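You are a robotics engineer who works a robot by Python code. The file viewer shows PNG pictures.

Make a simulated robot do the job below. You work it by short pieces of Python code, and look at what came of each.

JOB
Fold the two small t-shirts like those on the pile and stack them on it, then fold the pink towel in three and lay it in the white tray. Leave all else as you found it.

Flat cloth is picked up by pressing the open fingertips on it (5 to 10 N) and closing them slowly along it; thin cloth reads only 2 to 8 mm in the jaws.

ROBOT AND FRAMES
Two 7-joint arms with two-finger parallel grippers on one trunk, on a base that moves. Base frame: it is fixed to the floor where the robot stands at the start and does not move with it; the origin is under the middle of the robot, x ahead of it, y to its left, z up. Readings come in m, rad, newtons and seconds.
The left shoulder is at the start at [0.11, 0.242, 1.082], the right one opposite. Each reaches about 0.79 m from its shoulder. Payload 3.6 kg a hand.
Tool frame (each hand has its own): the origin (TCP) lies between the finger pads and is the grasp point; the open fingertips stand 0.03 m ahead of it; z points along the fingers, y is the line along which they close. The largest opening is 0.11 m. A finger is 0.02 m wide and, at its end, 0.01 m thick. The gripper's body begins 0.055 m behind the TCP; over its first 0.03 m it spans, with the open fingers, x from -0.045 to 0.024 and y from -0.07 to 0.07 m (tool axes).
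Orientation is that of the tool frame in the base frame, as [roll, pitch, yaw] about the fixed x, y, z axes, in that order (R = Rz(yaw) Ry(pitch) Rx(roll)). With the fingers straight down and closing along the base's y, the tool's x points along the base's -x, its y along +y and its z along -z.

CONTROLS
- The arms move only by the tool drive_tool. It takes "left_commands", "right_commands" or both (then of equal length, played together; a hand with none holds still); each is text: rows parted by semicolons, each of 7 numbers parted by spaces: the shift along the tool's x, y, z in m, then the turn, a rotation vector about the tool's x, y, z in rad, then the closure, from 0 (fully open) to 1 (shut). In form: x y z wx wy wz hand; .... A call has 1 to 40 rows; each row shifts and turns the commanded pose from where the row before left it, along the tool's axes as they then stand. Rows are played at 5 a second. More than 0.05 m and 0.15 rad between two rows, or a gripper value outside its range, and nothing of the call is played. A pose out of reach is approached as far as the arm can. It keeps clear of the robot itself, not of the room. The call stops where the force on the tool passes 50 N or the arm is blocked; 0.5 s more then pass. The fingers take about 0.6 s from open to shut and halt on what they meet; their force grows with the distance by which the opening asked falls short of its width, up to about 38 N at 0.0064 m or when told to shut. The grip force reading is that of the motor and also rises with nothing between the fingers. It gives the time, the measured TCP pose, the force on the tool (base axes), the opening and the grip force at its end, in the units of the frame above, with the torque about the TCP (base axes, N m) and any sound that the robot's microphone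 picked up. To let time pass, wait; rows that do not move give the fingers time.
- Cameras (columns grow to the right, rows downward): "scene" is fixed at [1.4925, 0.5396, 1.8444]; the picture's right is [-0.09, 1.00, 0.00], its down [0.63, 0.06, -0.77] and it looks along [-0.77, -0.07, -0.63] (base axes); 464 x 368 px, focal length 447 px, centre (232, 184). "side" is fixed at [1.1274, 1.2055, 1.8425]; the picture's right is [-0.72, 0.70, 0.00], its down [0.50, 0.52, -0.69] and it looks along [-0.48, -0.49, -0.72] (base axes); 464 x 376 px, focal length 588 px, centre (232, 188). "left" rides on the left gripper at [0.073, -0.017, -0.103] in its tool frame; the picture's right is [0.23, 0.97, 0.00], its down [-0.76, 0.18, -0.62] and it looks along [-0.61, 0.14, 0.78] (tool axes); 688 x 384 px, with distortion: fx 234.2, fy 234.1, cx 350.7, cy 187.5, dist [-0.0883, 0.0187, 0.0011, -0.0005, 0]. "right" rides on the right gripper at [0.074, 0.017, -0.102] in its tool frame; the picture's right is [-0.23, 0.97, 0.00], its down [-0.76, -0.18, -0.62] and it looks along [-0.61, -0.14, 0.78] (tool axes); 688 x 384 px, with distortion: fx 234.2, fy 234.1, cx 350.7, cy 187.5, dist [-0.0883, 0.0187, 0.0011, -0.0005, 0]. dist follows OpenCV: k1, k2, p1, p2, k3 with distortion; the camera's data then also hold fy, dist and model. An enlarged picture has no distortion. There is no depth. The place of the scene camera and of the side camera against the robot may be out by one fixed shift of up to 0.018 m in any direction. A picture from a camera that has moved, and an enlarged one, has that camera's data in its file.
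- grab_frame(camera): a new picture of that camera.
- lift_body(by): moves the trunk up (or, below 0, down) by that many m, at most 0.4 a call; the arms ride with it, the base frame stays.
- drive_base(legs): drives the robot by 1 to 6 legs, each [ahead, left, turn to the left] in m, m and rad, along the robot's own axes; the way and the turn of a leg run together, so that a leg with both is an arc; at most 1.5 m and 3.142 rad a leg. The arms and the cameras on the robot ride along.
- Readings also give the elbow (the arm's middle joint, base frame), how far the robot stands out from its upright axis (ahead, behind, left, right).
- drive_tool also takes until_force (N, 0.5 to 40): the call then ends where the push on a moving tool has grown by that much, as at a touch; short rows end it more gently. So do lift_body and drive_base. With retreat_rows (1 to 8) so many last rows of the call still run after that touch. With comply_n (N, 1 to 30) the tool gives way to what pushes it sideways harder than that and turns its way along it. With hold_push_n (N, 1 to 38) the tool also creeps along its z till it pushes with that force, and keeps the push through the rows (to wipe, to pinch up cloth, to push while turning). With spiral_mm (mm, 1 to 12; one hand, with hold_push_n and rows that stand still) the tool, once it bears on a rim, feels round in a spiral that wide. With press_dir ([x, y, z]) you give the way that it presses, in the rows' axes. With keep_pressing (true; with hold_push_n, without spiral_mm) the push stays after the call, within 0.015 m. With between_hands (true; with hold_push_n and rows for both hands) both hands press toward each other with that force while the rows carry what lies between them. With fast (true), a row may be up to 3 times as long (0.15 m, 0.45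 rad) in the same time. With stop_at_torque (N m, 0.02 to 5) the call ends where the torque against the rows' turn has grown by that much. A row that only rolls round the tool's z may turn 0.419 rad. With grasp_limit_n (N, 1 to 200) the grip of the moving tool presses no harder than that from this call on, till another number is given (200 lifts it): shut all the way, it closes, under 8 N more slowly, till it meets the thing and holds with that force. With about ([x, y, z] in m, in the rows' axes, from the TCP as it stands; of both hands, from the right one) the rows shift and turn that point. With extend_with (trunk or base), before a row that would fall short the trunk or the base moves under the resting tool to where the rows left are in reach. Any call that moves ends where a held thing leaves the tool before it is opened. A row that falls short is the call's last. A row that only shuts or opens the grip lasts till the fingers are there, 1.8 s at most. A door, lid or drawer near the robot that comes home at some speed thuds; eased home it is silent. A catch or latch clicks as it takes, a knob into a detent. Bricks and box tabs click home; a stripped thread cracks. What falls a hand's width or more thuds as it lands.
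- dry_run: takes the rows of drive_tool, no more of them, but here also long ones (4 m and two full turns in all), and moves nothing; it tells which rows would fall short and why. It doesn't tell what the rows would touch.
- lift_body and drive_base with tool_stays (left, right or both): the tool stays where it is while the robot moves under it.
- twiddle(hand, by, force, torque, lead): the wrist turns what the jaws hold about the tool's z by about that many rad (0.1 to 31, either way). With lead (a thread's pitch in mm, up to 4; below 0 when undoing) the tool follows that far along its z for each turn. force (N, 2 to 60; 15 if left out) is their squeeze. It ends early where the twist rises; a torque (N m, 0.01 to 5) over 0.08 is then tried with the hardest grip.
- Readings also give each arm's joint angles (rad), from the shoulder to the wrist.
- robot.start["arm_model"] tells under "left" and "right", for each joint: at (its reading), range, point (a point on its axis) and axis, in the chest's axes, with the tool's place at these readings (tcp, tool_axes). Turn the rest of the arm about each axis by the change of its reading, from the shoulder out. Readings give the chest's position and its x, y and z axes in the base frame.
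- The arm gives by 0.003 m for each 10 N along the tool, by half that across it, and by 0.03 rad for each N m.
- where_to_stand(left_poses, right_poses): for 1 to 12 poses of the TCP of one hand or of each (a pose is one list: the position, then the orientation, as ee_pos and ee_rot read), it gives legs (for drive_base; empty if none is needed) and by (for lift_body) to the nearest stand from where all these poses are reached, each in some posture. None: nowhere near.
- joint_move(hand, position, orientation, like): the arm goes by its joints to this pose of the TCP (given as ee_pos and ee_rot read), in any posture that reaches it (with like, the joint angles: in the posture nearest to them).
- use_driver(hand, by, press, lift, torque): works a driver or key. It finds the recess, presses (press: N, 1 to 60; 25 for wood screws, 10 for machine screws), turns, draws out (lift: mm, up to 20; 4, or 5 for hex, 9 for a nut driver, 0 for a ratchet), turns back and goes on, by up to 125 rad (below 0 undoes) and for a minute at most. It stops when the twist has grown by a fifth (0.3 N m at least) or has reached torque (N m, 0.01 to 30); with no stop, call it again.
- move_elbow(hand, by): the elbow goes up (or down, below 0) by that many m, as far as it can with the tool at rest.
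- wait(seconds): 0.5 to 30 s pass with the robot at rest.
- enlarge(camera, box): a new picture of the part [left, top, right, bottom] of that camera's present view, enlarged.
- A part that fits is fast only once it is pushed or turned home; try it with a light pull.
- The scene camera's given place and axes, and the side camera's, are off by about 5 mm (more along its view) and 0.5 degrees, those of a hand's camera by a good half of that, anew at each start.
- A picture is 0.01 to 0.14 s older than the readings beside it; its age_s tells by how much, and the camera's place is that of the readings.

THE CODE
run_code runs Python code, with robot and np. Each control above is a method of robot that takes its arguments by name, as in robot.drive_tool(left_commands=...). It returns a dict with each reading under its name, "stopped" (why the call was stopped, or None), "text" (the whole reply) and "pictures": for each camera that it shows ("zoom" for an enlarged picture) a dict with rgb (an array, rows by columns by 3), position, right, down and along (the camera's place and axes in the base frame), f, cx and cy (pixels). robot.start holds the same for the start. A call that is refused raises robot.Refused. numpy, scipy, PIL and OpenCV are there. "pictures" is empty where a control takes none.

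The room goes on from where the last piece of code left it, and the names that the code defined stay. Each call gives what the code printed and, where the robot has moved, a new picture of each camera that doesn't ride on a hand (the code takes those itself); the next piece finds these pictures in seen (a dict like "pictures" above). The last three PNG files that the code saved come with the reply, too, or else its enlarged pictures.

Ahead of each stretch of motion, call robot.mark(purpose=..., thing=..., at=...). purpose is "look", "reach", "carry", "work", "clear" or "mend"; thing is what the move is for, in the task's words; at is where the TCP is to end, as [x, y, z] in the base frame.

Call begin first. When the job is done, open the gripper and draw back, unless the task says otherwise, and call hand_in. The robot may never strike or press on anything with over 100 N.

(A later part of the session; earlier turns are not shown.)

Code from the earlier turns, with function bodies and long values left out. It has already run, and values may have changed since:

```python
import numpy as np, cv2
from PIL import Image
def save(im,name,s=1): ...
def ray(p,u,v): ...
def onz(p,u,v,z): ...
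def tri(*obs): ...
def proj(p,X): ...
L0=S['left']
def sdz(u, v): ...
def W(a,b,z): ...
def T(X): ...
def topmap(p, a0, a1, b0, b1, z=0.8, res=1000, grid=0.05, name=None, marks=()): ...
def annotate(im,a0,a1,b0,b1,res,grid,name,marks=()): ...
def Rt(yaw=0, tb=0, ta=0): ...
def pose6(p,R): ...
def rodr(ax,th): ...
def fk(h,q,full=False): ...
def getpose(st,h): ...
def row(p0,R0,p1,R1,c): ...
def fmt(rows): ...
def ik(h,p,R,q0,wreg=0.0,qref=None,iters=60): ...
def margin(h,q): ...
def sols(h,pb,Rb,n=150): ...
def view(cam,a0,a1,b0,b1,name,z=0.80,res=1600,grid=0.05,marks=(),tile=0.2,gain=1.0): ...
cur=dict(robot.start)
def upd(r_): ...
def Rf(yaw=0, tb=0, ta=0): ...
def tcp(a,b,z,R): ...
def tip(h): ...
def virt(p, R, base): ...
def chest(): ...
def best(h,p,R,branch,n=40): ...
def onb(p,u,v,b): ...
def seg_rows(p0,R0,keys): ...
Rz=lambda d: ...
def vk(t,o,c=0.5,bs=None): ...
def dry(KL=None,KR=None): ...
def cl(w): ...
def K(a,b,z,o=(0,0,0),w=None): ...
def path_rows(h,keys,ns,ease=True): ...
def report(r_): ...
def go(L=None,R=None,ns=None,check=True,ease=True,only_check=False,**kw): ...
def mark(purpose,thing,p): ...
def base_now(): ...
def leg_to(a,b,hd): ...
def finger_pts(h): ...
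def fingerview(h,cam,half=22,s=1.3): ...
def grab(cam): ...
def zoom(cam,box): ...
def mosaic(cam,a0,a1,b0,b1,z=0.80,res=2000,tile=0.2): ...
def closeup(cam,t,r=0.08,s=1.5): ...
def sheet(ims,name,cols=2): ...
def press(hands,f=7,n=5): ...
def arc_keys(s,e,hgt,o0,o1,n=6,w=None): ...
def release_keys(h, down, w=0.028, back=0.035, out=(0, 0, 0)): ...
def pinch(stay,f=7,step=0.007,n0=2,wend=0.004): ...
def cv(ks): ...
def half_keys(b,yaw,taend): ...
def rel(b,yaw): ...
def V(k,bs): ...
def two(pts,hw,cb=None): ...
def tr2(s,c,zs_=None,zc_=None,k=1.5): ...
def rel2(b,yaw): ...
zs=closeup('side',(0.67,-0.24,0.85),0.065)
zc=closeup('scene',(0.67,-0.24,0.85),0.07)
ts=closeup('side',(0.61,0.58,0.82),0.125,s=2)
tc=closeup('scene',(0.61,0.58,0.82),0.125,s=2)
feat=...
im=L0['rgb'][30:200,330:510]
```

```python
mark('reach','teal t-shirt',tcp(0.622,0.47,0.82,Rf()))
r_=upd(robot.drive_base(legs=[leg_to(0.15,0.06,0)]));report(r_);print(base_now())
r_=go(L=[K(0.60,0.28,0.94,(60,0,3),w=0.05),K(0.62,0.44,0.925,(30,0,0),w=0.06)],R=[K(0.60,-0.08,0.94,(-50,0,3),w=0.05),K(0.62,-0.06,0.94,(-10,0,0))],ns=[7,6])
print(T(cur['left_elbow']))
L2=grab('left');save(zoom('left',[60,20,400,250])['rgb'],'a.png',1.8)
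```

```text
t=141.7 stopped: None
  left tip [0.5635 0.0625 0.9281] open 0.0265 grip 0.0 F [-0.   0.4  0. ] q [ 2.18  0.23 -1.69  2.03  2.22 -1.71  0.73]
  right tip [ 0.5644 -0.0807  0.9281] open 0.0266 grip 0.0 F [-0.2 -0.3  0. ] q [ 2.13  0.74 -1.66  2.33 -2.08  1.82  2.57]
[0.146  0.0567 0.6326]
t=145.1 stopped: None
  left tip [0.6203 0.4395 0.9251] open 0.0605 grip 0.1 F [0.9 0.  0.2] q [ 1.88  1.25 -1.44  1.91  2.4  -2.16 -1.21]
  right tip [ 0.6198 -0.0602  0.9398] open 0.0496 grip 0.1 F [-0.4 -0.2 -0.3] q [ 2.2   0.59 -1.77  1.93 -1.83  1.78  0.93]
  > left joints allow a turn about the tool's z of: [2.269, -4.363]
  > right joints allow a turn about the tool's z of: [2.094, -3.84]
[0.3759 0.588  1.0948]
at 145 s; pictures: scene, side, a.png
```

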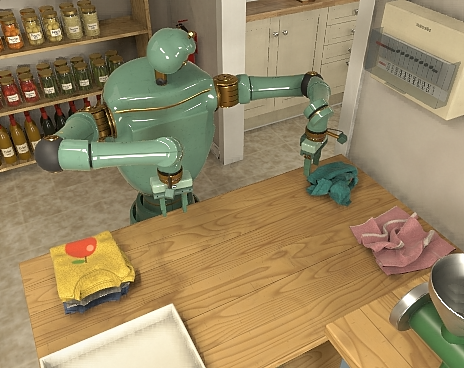

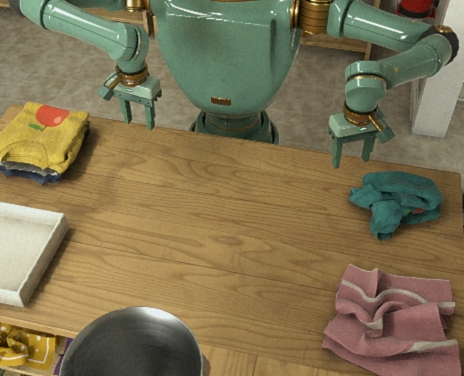

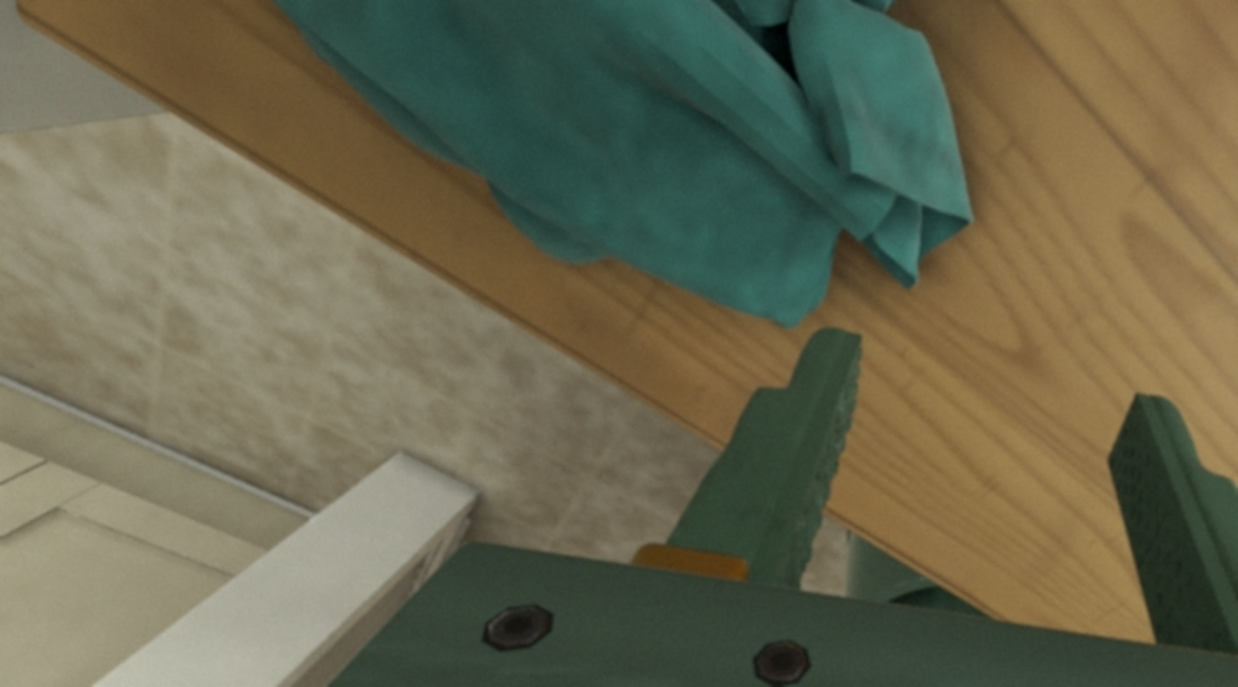

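```python
r_=go(L=[K(0.613,0.46,0.885,(75,0,0),w=0.07),K(0.613,0.463,0.808,(88,0,0))],ns=[7,6])
if r_:
    a1=grab('left')['rgb']
    r_=pinch({'left':None},f=5,n0=2,step=0.012)
    sheet([a1,grab('left')['rgb'],closeup('side',(0.62,0.5,0.83),0.1)[0],closeup('scene',(0.62,0.5,0.83),0.1)[0]],'a.png')
```

```text
t=148.2 stopped: None
  left tip [0.6117 0.4628 0.8081] open 0.0695 grip 0.1 F [1.1 0.2 0. ] q [ 1.66  1.31 -1.56  1.9   2.02 -1.75 -0.48]
  right tip [ 0.6198 -0.0603  0.9399] open 0.0496 grip 0.1 F [-0.3 -0.1 -0.1] q [ 2.2   0.59 -1.77  1.93 -1.83  1.78  0.93]
  > left joints allow a turn about the tool's z of: [2.443, -3.491]
t=156.2 stopped: None
  left tip [0.6124 0.4625 0.8023] open 0.0046 grip 10.6 F [1.3 0.2 6.4] q [ 1.64  1.31 -1.56  1.9   2.   -1.72 -0.5 ]
  right tip [ 0.6194 -0.0607  0.94  ] open 0.0496 grip 0.1 F [-0.4 -0.   0. ] q [ 2.2   0.59 -1.77  1.93 -1.83  1.78  0.93]
  > left joints allow a turn about the tool's z of: [2.443, -3.491]
at 156 s; pictures: scene, side, a.png
```

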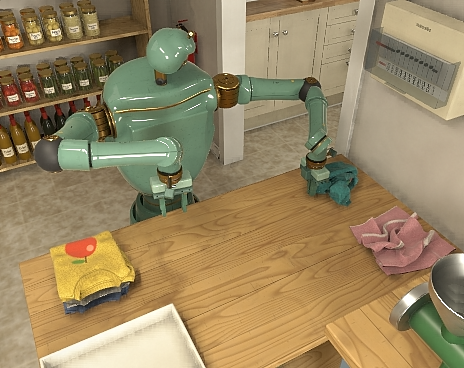

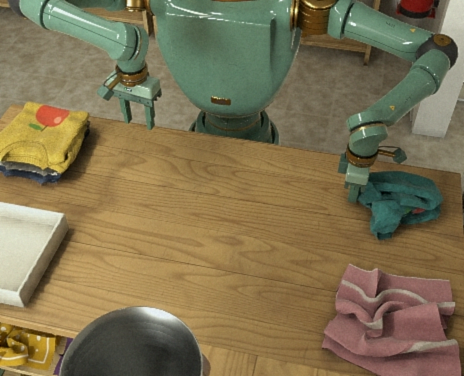

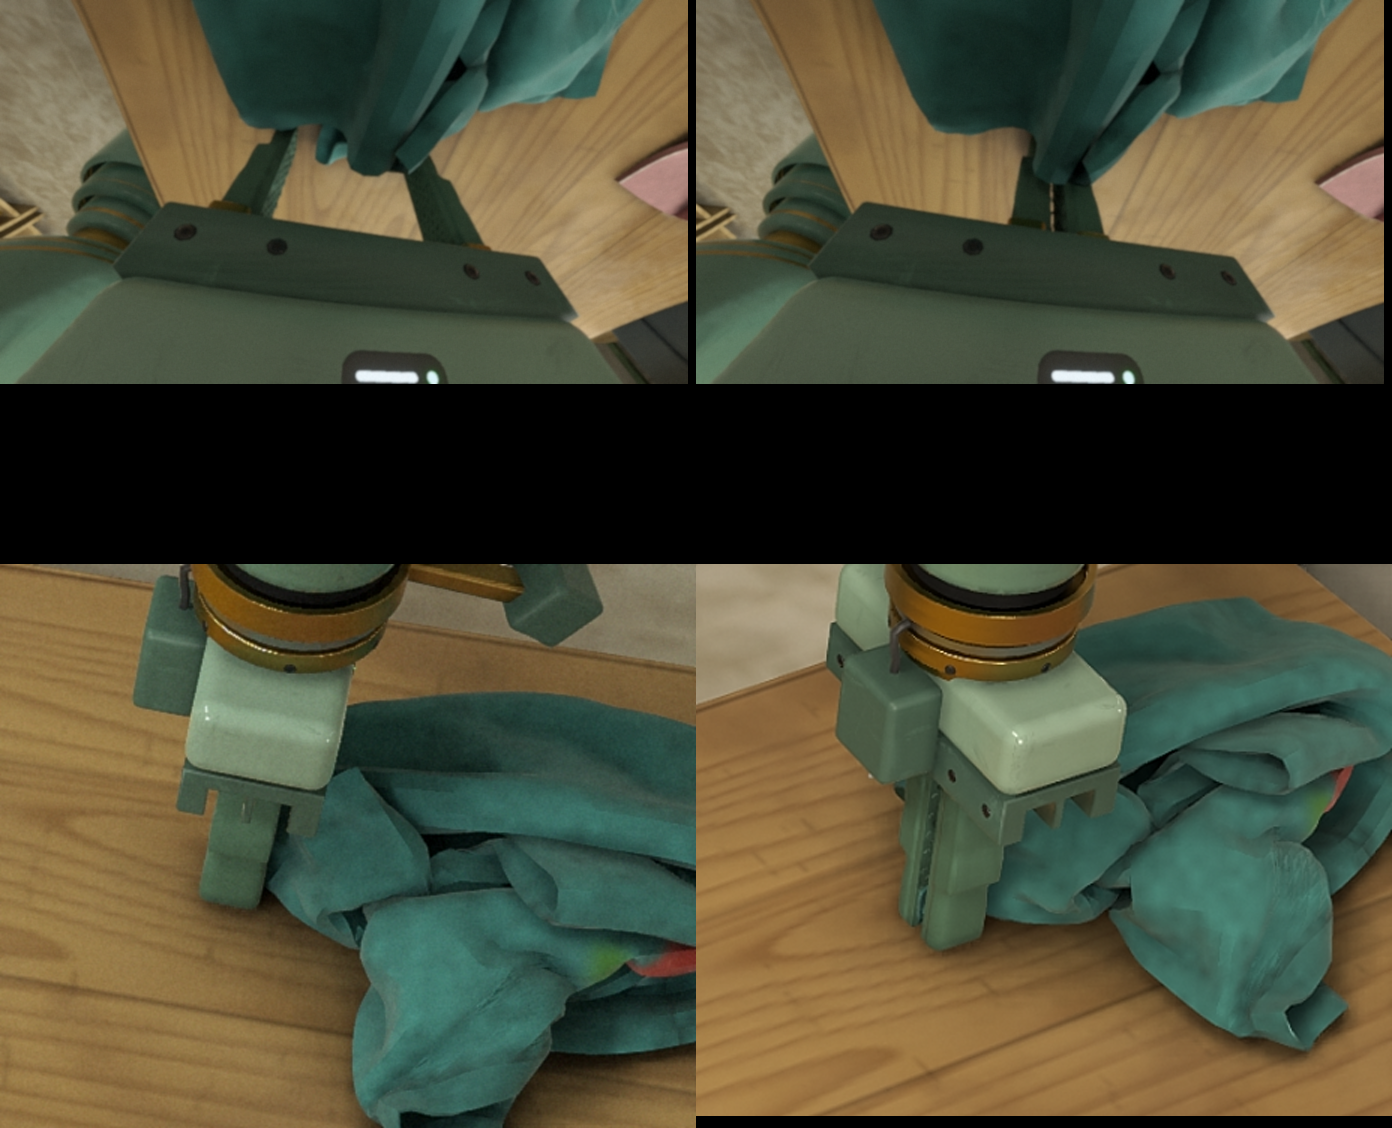

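```python
mark('work','teal t-shirt',tcp(0.72,0.2,1.38,Rf(88,0,60)))
ks=[K(0.63,0.44,0.93,(88,0,5),w=0),K(0.68,0.36,1.10,(88,0,25)),K(0.71,0.27,1.26,(88,0,45)),K(0.73,0.20,1.39,(88,0,62))]
r_=go(L=ks,ns=[5,6,6,6])
print(T(cur['left_elbow']))
zs=closeup('side',(0.73,0.2,1.06),0.33,s=2);zc=closeup('scene',(0.73,0.2,1.08),0.33,s=2)
save(zs[0],'a.png');save(zc[0],'b.png')
```

```text
t=161.2 stopped: None
  left tip [0.7324 0.202  1.3884] open 0.0042 grip 9.4 F [ 0.1 -0.3 -1.4] q [ 2.57  0.4  -1.2   1.33  1.95 -2.12 -0.03]
  right tip [ 0.6192 -0.0605  0.94  ] open 0.0496 grip 0.1 F [-0.4 -0.  -0.3] q [ 2.2   0.59 -1.77  1.93 -1.83  1.78  0.93]
  > left joints allow a turn about the tool's z of: [3.142, -3.142]
[0.4648 0.3981 1.294 ]
at 161 s; pictures: scene, side, a.png, b.png
```

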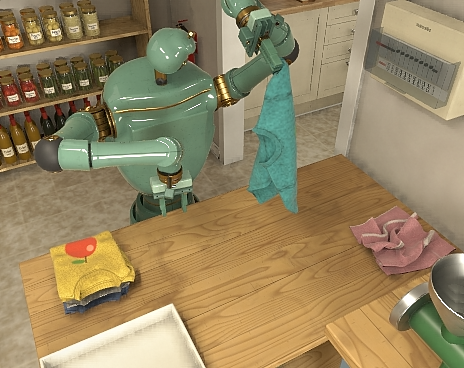

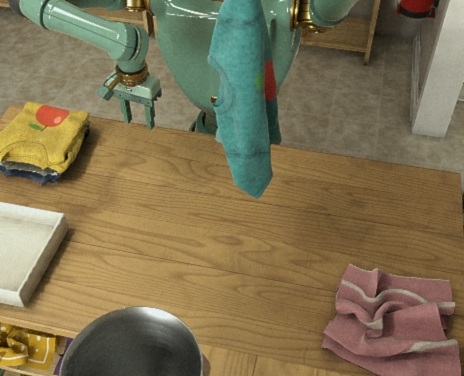

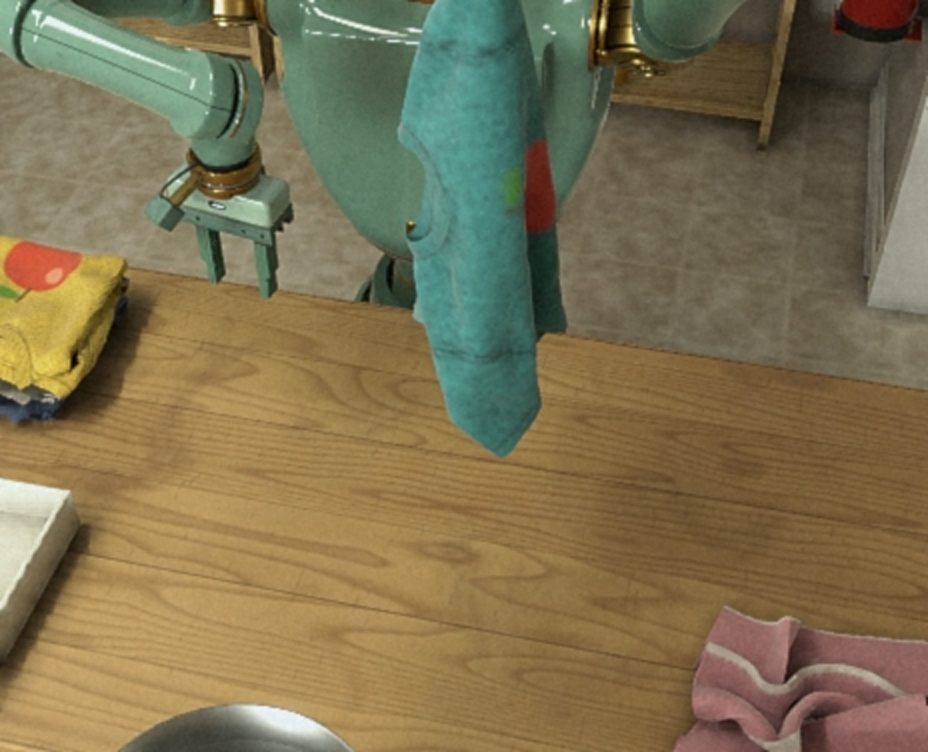

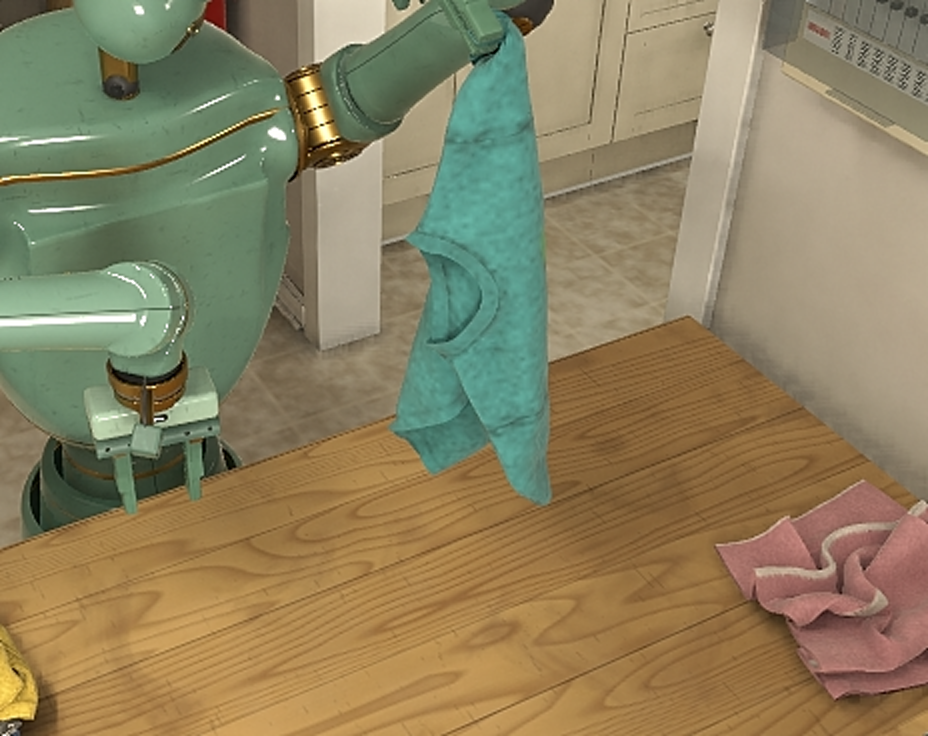

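```python
zs=closeup('side',(0.70,0.2,0.99),0.17,s=2);zc=closeup('scene',(0.70,0.2,0.99),0.17,s=2)
save(np.clip(zs[0]*1.3,0,255).astype(np.uint8),'a.png');save(np.clip(zc[0]*1.15,0,255).astype(np.uint8),'b.png');sheet([grab('left')['rgb'],grab('right')['rgb']],'c.png')
```

```text
at 165 s; pictures: a.png, b.png, c.png
```

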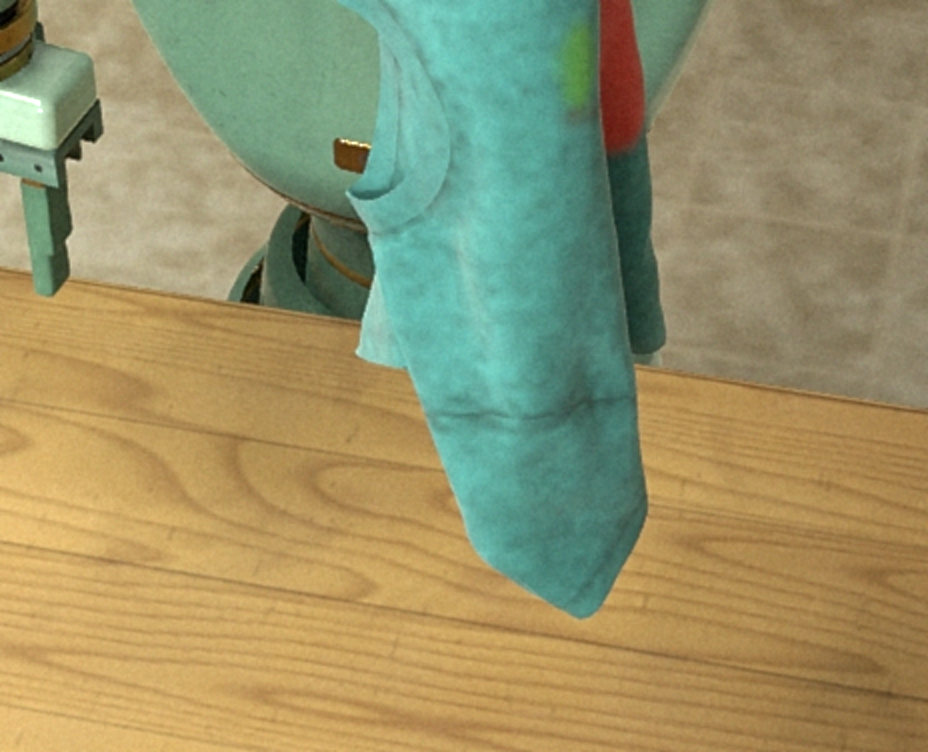

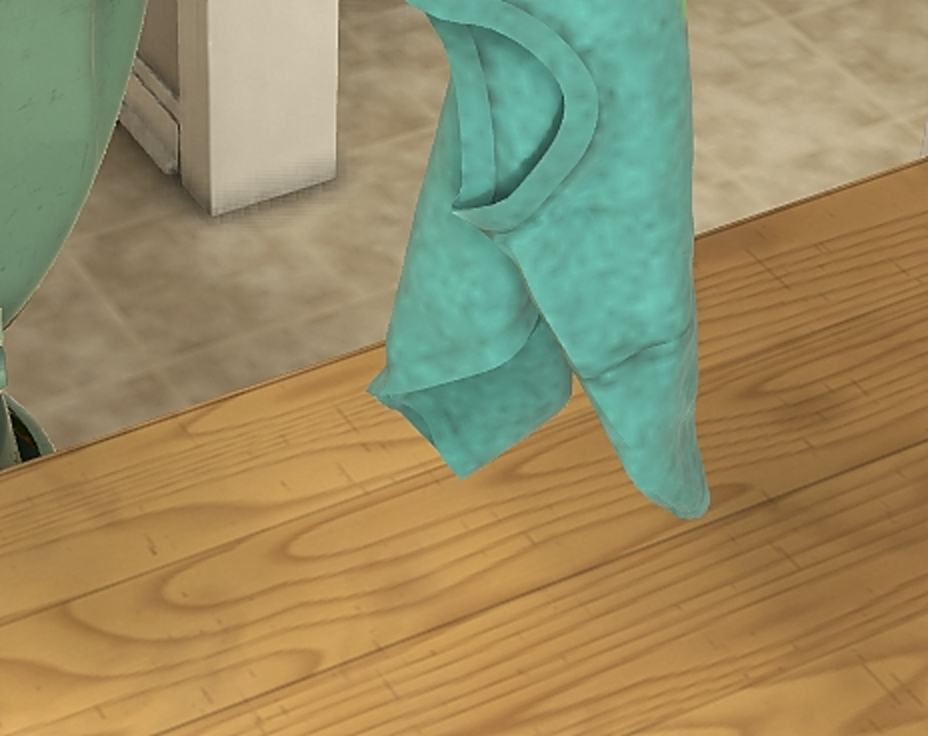

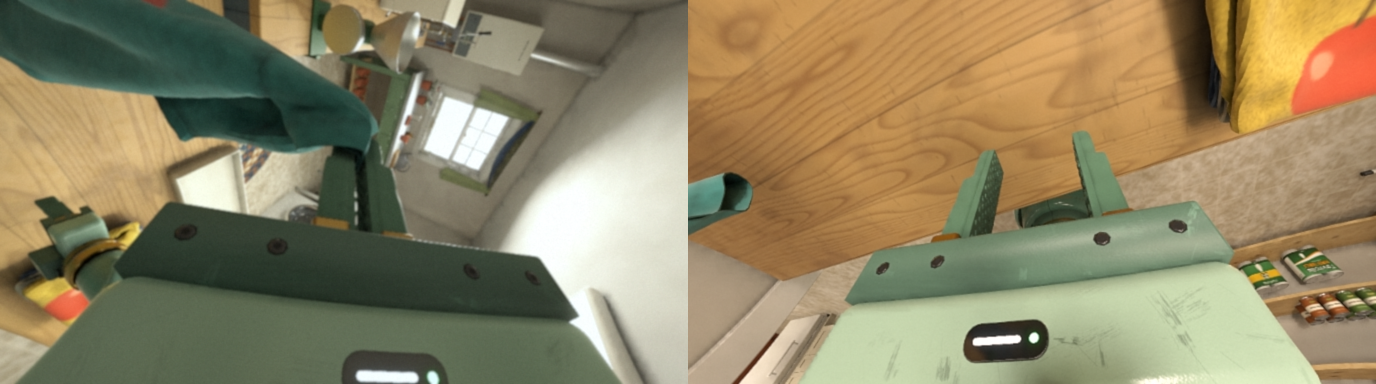

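```python
print('pointed',tr2((356,355),(367,390),k=2));print('cuff low',tr2((585,618),(695,519),k=2));print('collar low',tr2((346,193),(453,209),k=2))
Rr=grab('right');Ll=grab('left')
print('low corner',[ (T(X),e) for X,e in [tri((zc[1],463/2,478/2),(Rr,750-688,195))]])
for z_ in (0.85,0.88,0.92): print(T(onz(zc[1],463/2,478/2,z_)),T(onz(zs[1],660/2,350/2,z_)))
save(np.clip(zoom('left',[0,0,400,224])['rgb']*1.6,0,255).astype(np.uint8),'a.png',1.6)
save(np.clip(zoom('right',[0,140,160,260])['rgb']*1.4,0,255).astype(np.uint8),'b.png')
```

```text
pointed (array([0.6981, 0.148 , 0.9953]), [0.0028, 0.0028])
cuff low (array([0.7847, 0.273 , 0.9357]), [0.0004, 0.0004])
collar low (array([0.7456, 0.1579, 1.1266]), [0.0014, 0.0014])
low corner [(array([0.6809, 0.2125, 0.9132]), [0.0064, 0.0064])]
[0.63   0.2459 0.85  ] [0.5056 0.2648 0.85  ]
[0.658  0.2276 0.88  ] [0.5391 0.2687 0.88  ]
[0.6953 0.2031 0.92  ] [0.5838 0.2738 0.92  ]
at 165 s; pictures: a.png, b.png
```

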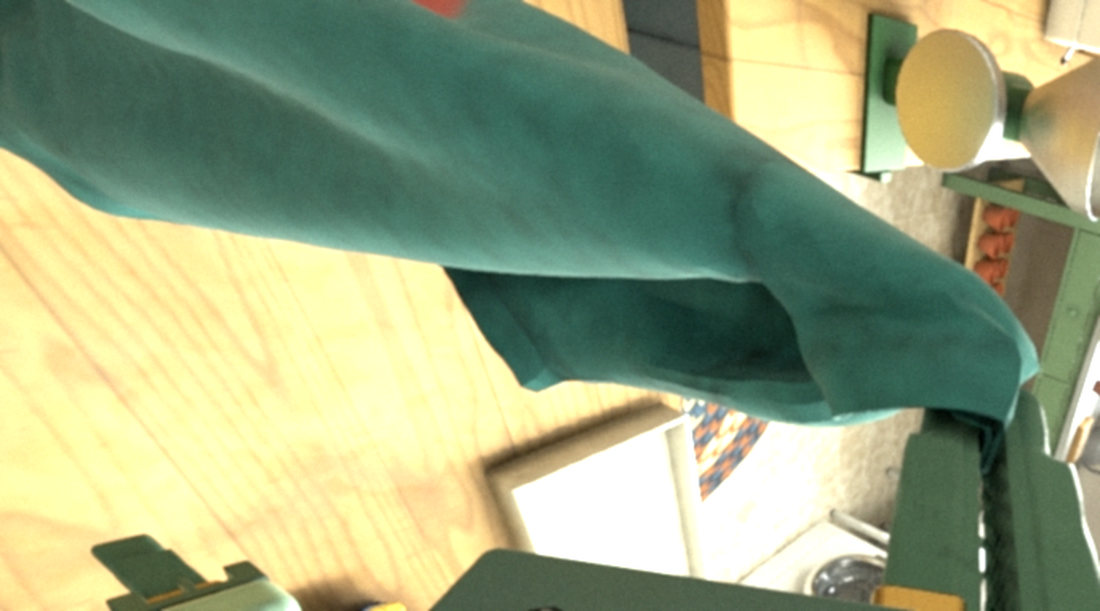

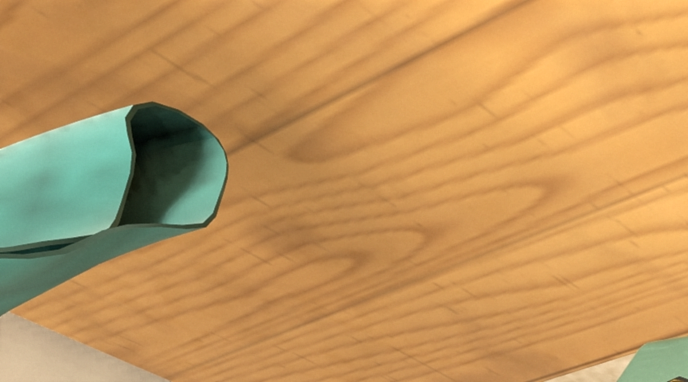

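```python
KL=[K(0.70,0.28,1.36,(30,0,55)),K(0.68,0.35,1.28,(-25,0,45)),K(0.67,0.31,1.20,(-30,0,35))]
KR=[K(0.61,-0.15,0.96,(0,0,0)),K(0.60,-0.24,0.97),K(0.60,-0.30,0.97)]
mark('work','teal t-shirt',tcp(0.65,-0.07,0.82,Rf()))
KL2=[K(0.66,0.20,1.09,(-25,0,22)),K(0.655,0.07,0.96,(-15,0,10)),K(0.65,-0.03,0.86,(-5,5,3)),K(0.65,-0.07,0.822,(0,10,0))]
t=dry(cv(KL+KL2),cv(KR+[KR[-1]]*4))
if 'short' not in t:
    r_=go(L=KL,R=KR,ns=[9,9,5])
    zs=closeup('side',(0.68,0.3,0.95),0.25);zc=closeup('scene',(0.68,0.3,0.95),0.25)
    sheet([zs[0],zc[0]],'a.png')
```

```text
every row is in reach
t=170.0 stopped: None
  left tip [0.6707 0.3091 1.1983] open 0.0042 grip 9.1 F [ 0.4 -0.3 -0.3] q [ 2.32  0.84 -1.17  1.83  2.49 -2.42 -1.78]
  right tip [ 0.6011 -0.3002  0.9696] open 0.0496 grip 0.0 F [ 0.1 -0.1 -0.3] q [ 2.49  1.24 -2.    1.98 -2.    2.06  0.03]
  > left joints allow a turn about the tool's z of: [1.571, -5.236]
  > right joints allow a turn about the tool's z of: [2.967, -2.967]
at 170 s; pictures: scene, side, a.png
```

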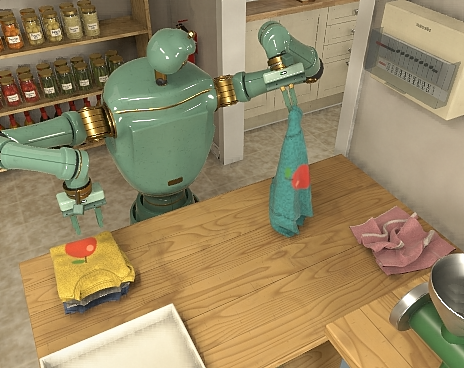

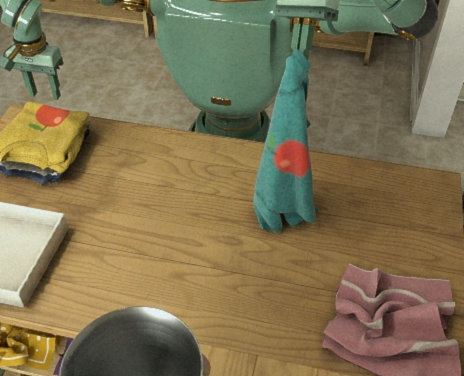

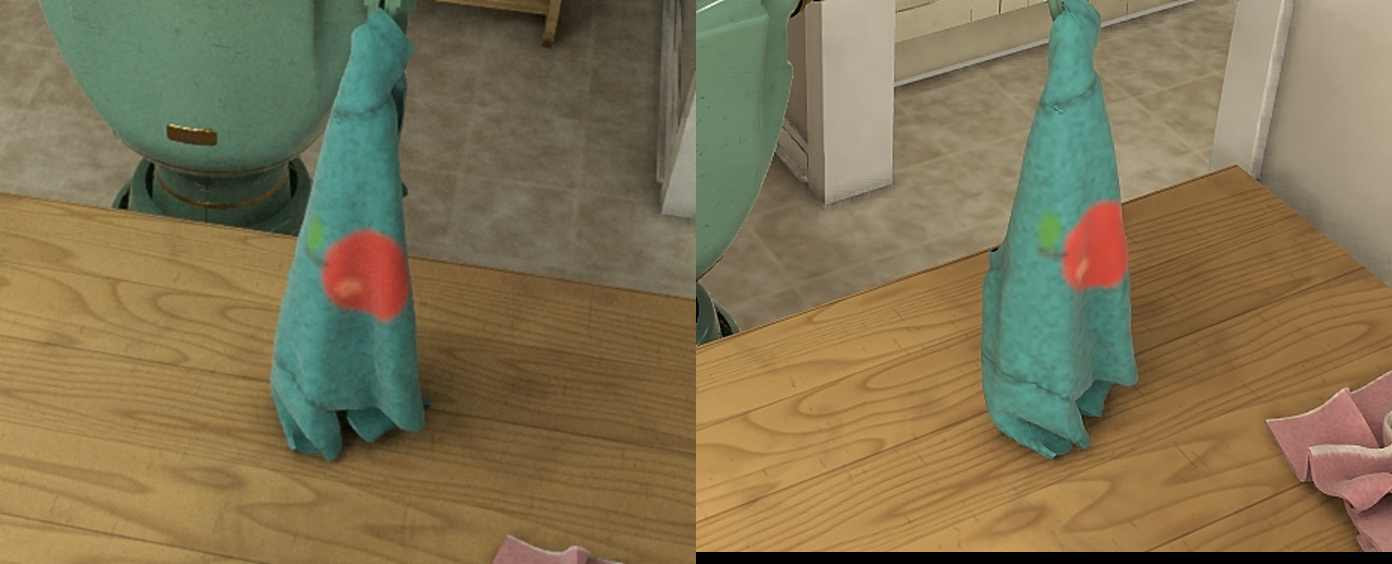

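```python
KL2=[K(0.66,0.20,1.09,(-35,0,22)),K(0.655,0.07,0.96,(-30,0,10)),K(0.65,-0.03,0.86,(-15,5,3)),K(0.65,-0.07,0.822,(-5,10,0))]
r_=go(L=KL2,ns=[6,7,6,4])
view('side',0.46,0.9,-0.2,0.5,'m2.png',z=0.815,res=1600,gain=1.3);view('scene',0.46,0.9,-0.2,0.5,'m1.png',z=0.815,res=1600,gain=1.2)
```

```text
t=176.8 stopped: None
  left tip [ 0.6486 -0.0708  0.824 ] open 0.0041 grip 9.0 F [0.5 0.4 0.9] q [ 1.74 -0.39 -1.62  0.86  2.17 -2.06 -1.29]
  right tip [ 0.6015 -0.3005  0.9694] open 0.0496 grip 0.1 F [ 0.1 -0.3 -0.2] q [ 2.49  1.24 -2.    1.98 -2.    2.06  0.03]
  > left joints allow a turn about the tool's z of: [1.745, -4.363]
at 177 s; pictures: scene, side, m2.png, m1.png
```

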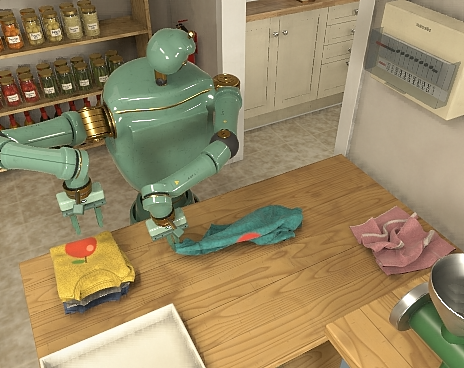

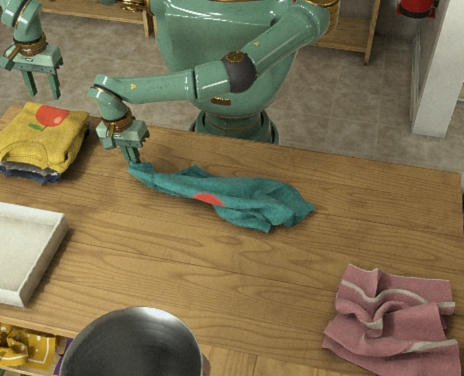

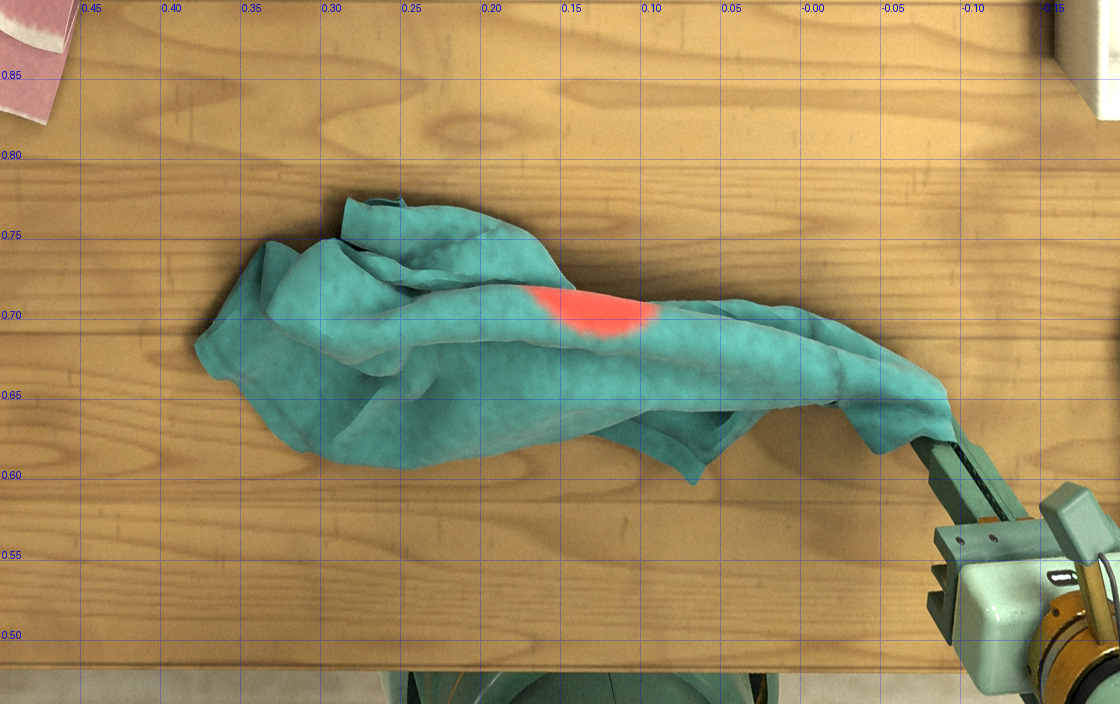

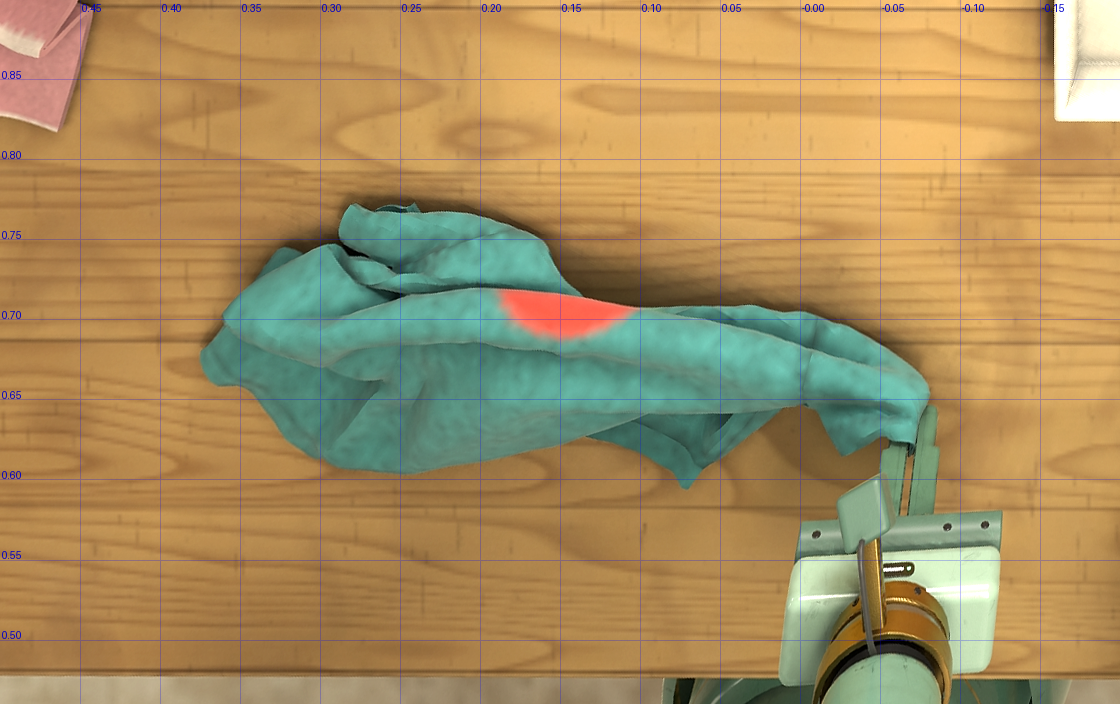

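```python
mark('reach','teal t-shirt',tcp(0.76,0.28,0.81,Rf()))
r_=go(L=[K(0.645,-0.072,0.826,(-5,10,0),w=0.035),K(0.63,-0.075,0.87,(-5,5,0)),K(0.68,0.08,0.93,(10,0,0),w=0.06),K(0.73,0.27,0.92,(30,0,0))],
      R=[K(0.60,-0.30,0.97),K(0.60,-0.29,0.97),K(0.61,-0.20,0.95),K(0.62,-0.08,0.91,w=0.06)],ns=[3,3,6,7])
zs=closeup('side',(0.74,0.27,0.82),0.11,s=2);zc=closeup('scene',(0.74,0.27,0.82),0.11,s=2)
save(np.clip(zs[0]*1.3,0,255).astype(np.uint8),'a.png');save(np.clip(zc[0]*1.15,0,255).astype(np.uint8),'b.png');sheet([grab('left')['rgb'],grab('right')['rgb']],'c.png')
```

```text
t=181.2 stopped: None
  left tip [0.7285 0.2703 0.9209] open 0.0600 grip 0.1 F [ 0.8 -0.   0.3] q [ 1.9   0.65 -1.5   1.51  2.32 -2.07 -1.06]
  right tip [ 0.6199 -0.0798  0.9098] open 0.0584 grip 0.1 F [-0.5 -0.8  0. ] q [ 2.15  0.64 -1.82  1.97 -1.86  1.72  0.76]
  > left joints allow a turn about the tool's z of: [2.443, -4.538]
  > right joints allow a turn about the tool's z of: [2.793, -3.665]
at 181 s; pictures: scene, side, a.png, b.png, c.png
```

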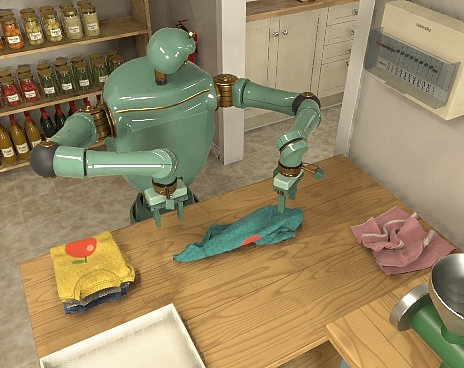

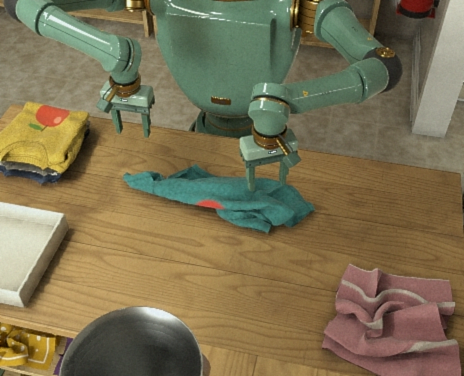

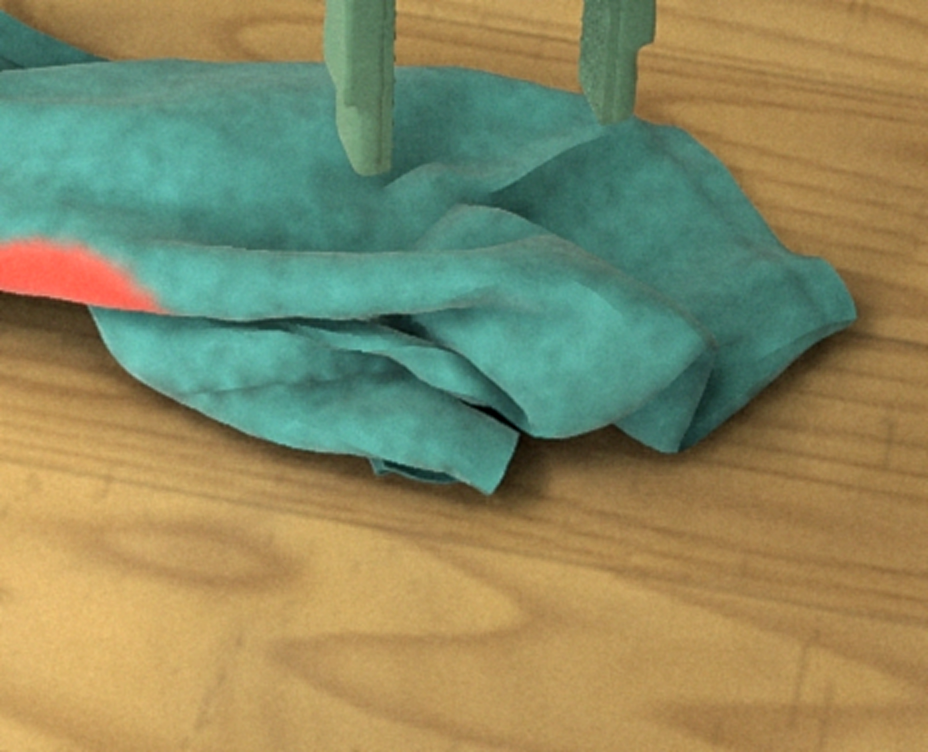

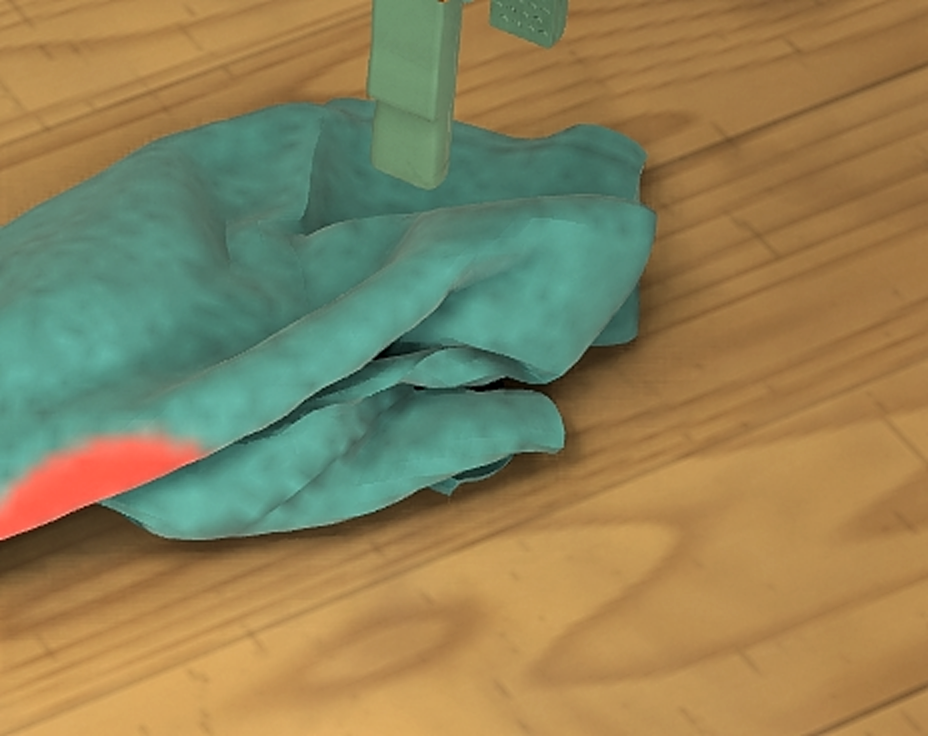

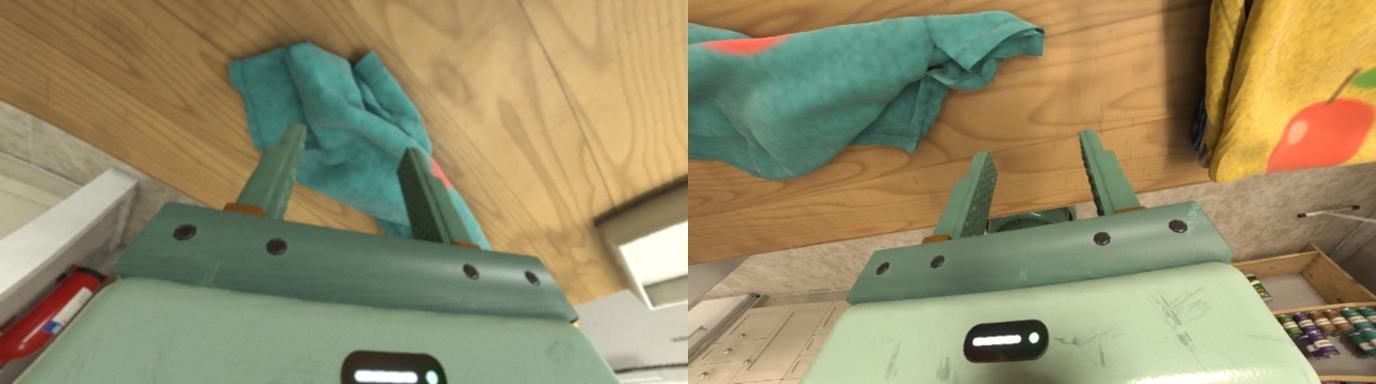

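```python
a=zoom('left',[210,10,470,190]);b=zoom('right',[170,0,400,165])
sheet([np.clip(cv2.resize(x['rgb'],None,fx=1.1,fy=1.1)*1.25,0,255).astype(np.uint8) for x in (a,b)],'a.png')
topmap(zoom('right',[100,0,460,220]),0.54,0.74,-0.16,0.14,z=0.812,res=3500,grid=0.02,name='m1.png')
topmap(zoom('left',[200,0,500,220]),0.58,0.82,0.12,0.42,z=0.812,res=3500,grid=0.02,name='m2.png')
print(tr2((491,494),(560,452),k=2),tr2((378,474),(450,494),k=2))
```

```text
(array([0.7702, 0.2832, 0.808 ]), [0.0008, 0.0008]) (array([0.7656, 0.2485, 0.8028]), [0.0011, 0.0011])
at 181 s; pictures: a.png, m1.png, m2.png
```

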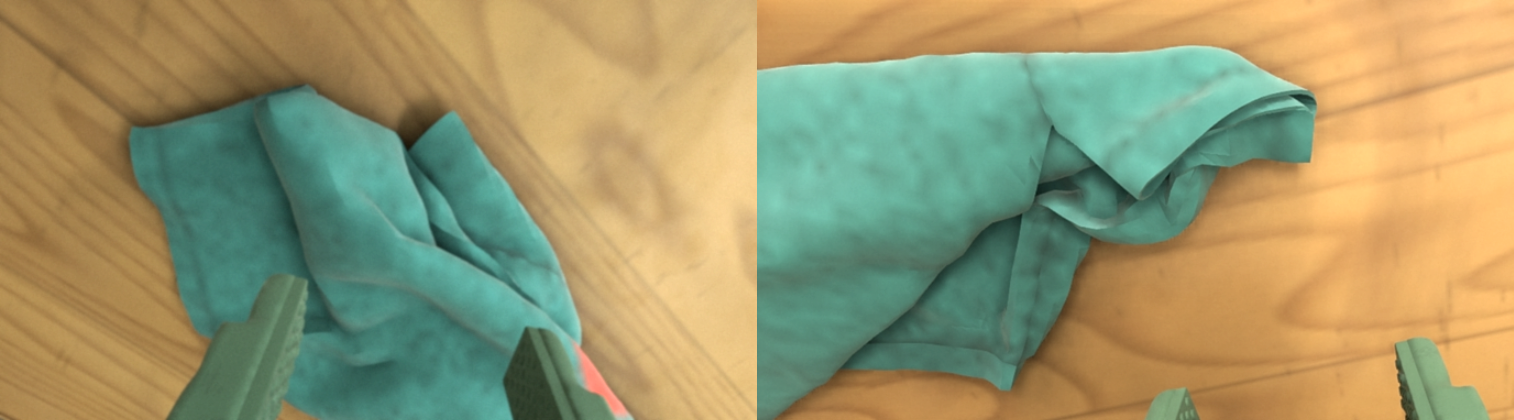

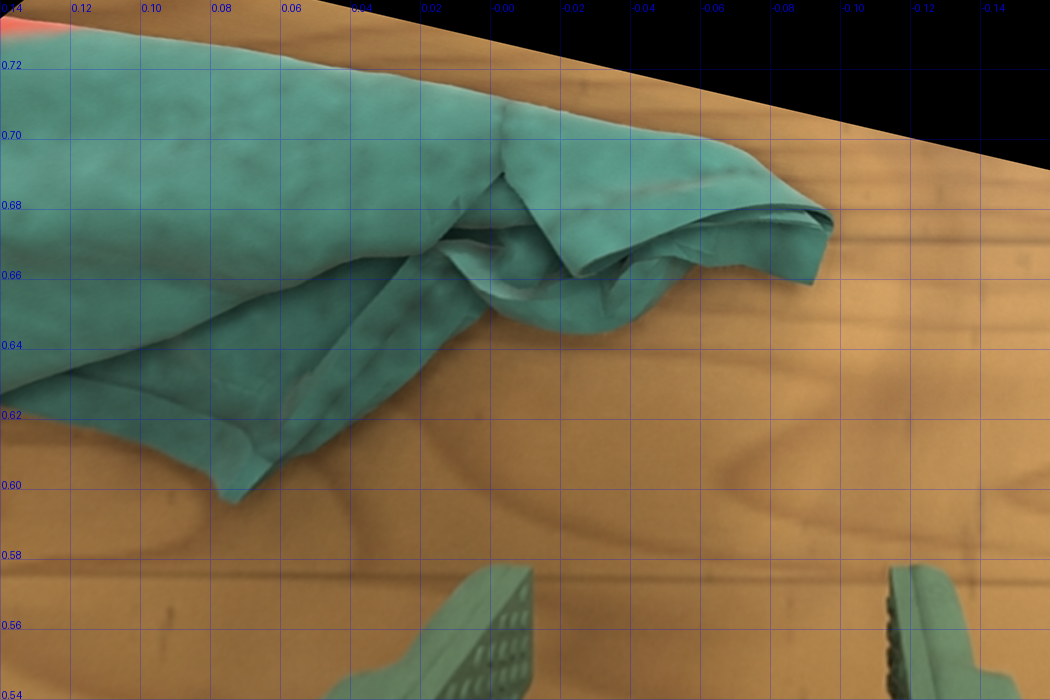

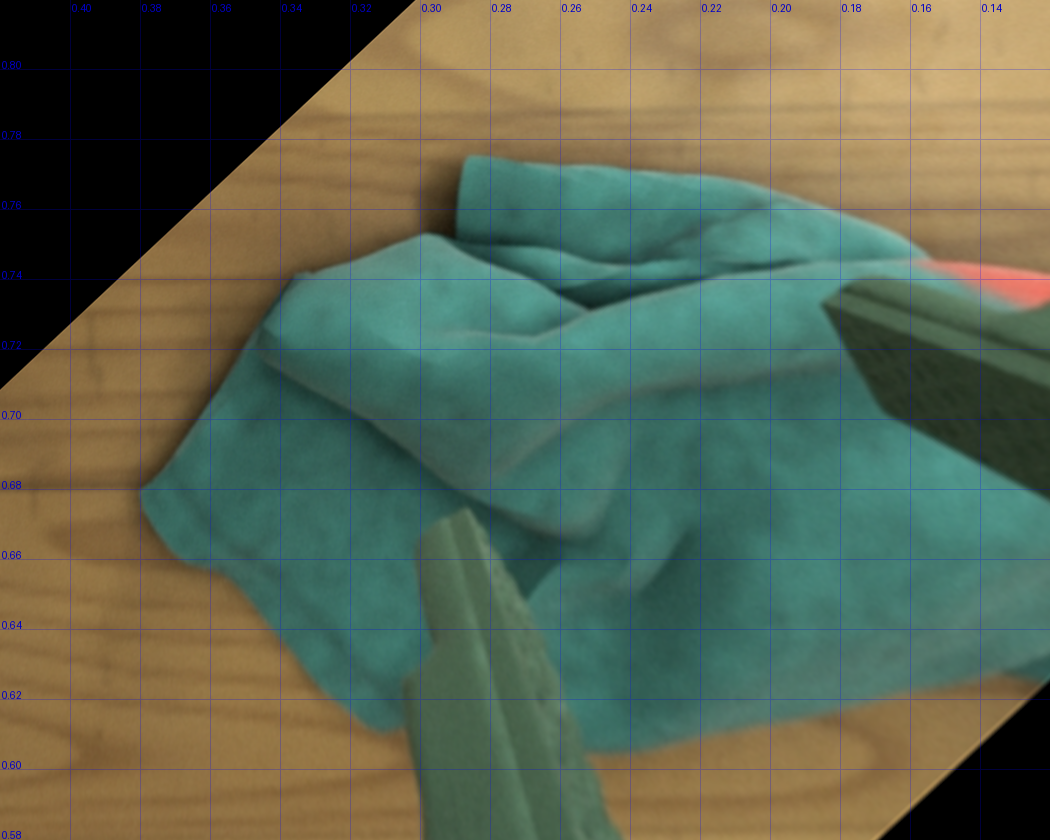

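```python
r_=go(L=[K(0.765,0.276,0.87,(-5,0,0),w=0.042),K(0.768,0.276,0.809,(-22,0,0))],R=[K(0.66,-0.082,0.87,(-12,0,0),w=0.05),K(0.668,-0.082,0.809,(-20,0,0))],ns=[6,5])
if r_:
    a1=[zoom('left',[200,20,540,240])['rgb'],zoom('right',[180,20,520,240])['rgb']]
    r_=pinch({'left':(-0.37*0.6,-0.93*0.6),'right':(0.34*0.6,0.94*0.6)},f=6,n0=3,step=0.008)
    sheet(a1+[zoom('left',[200,20,540,240])['rgb'],zoom('right',[180,20,520,240])['rgb']],'a.png')
```

```text
t=183.9 stopped: None
  left tip [0.7676 0.2756 0.8088] open 0.0420 grip 0.2 F [ 1.2 -0.   1.3] q [ 1.54  0.53 -1.26  1.27  1.97 -2.02 -2.16]
  right tip [ 0.6682 -0.0814  0.8099] open 0.0514 grip 0.0 F [-0.2 -0.3  0.1] q [ 1.91  0.58 -1.86  1.77 -2.    1.56  1.07]
  > left joints allow a turn about the tool's z of: [0.873, -5.585]
  > right joints allow a turn about the tool's z of: [2.443, -4.014]
t=191.0 stopped: None
  left tip [0.7637 0.2656 0.807 ] open 0.0059 grip 4.9 F [1.2 1.8 5.9] q [ 1.54  0.52 -1.27  1.29  1.96 -2.02 -2.13]
  right tip [ 0.6725 -0.0695  0.8049] open 0.0028 grip 37.7 F [-0.4 -1.7  5.8] q [ 1.9   0.55 -1.86  1.74 -2.01  1.56  1.08]
  > left joints allow a turn about the tool's z of: [0.873, -5.585]
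  > right joints allow a turn about the tool's z of: [2.443, -4.014]
at 191 s; pictures: scene, side, a.png
```

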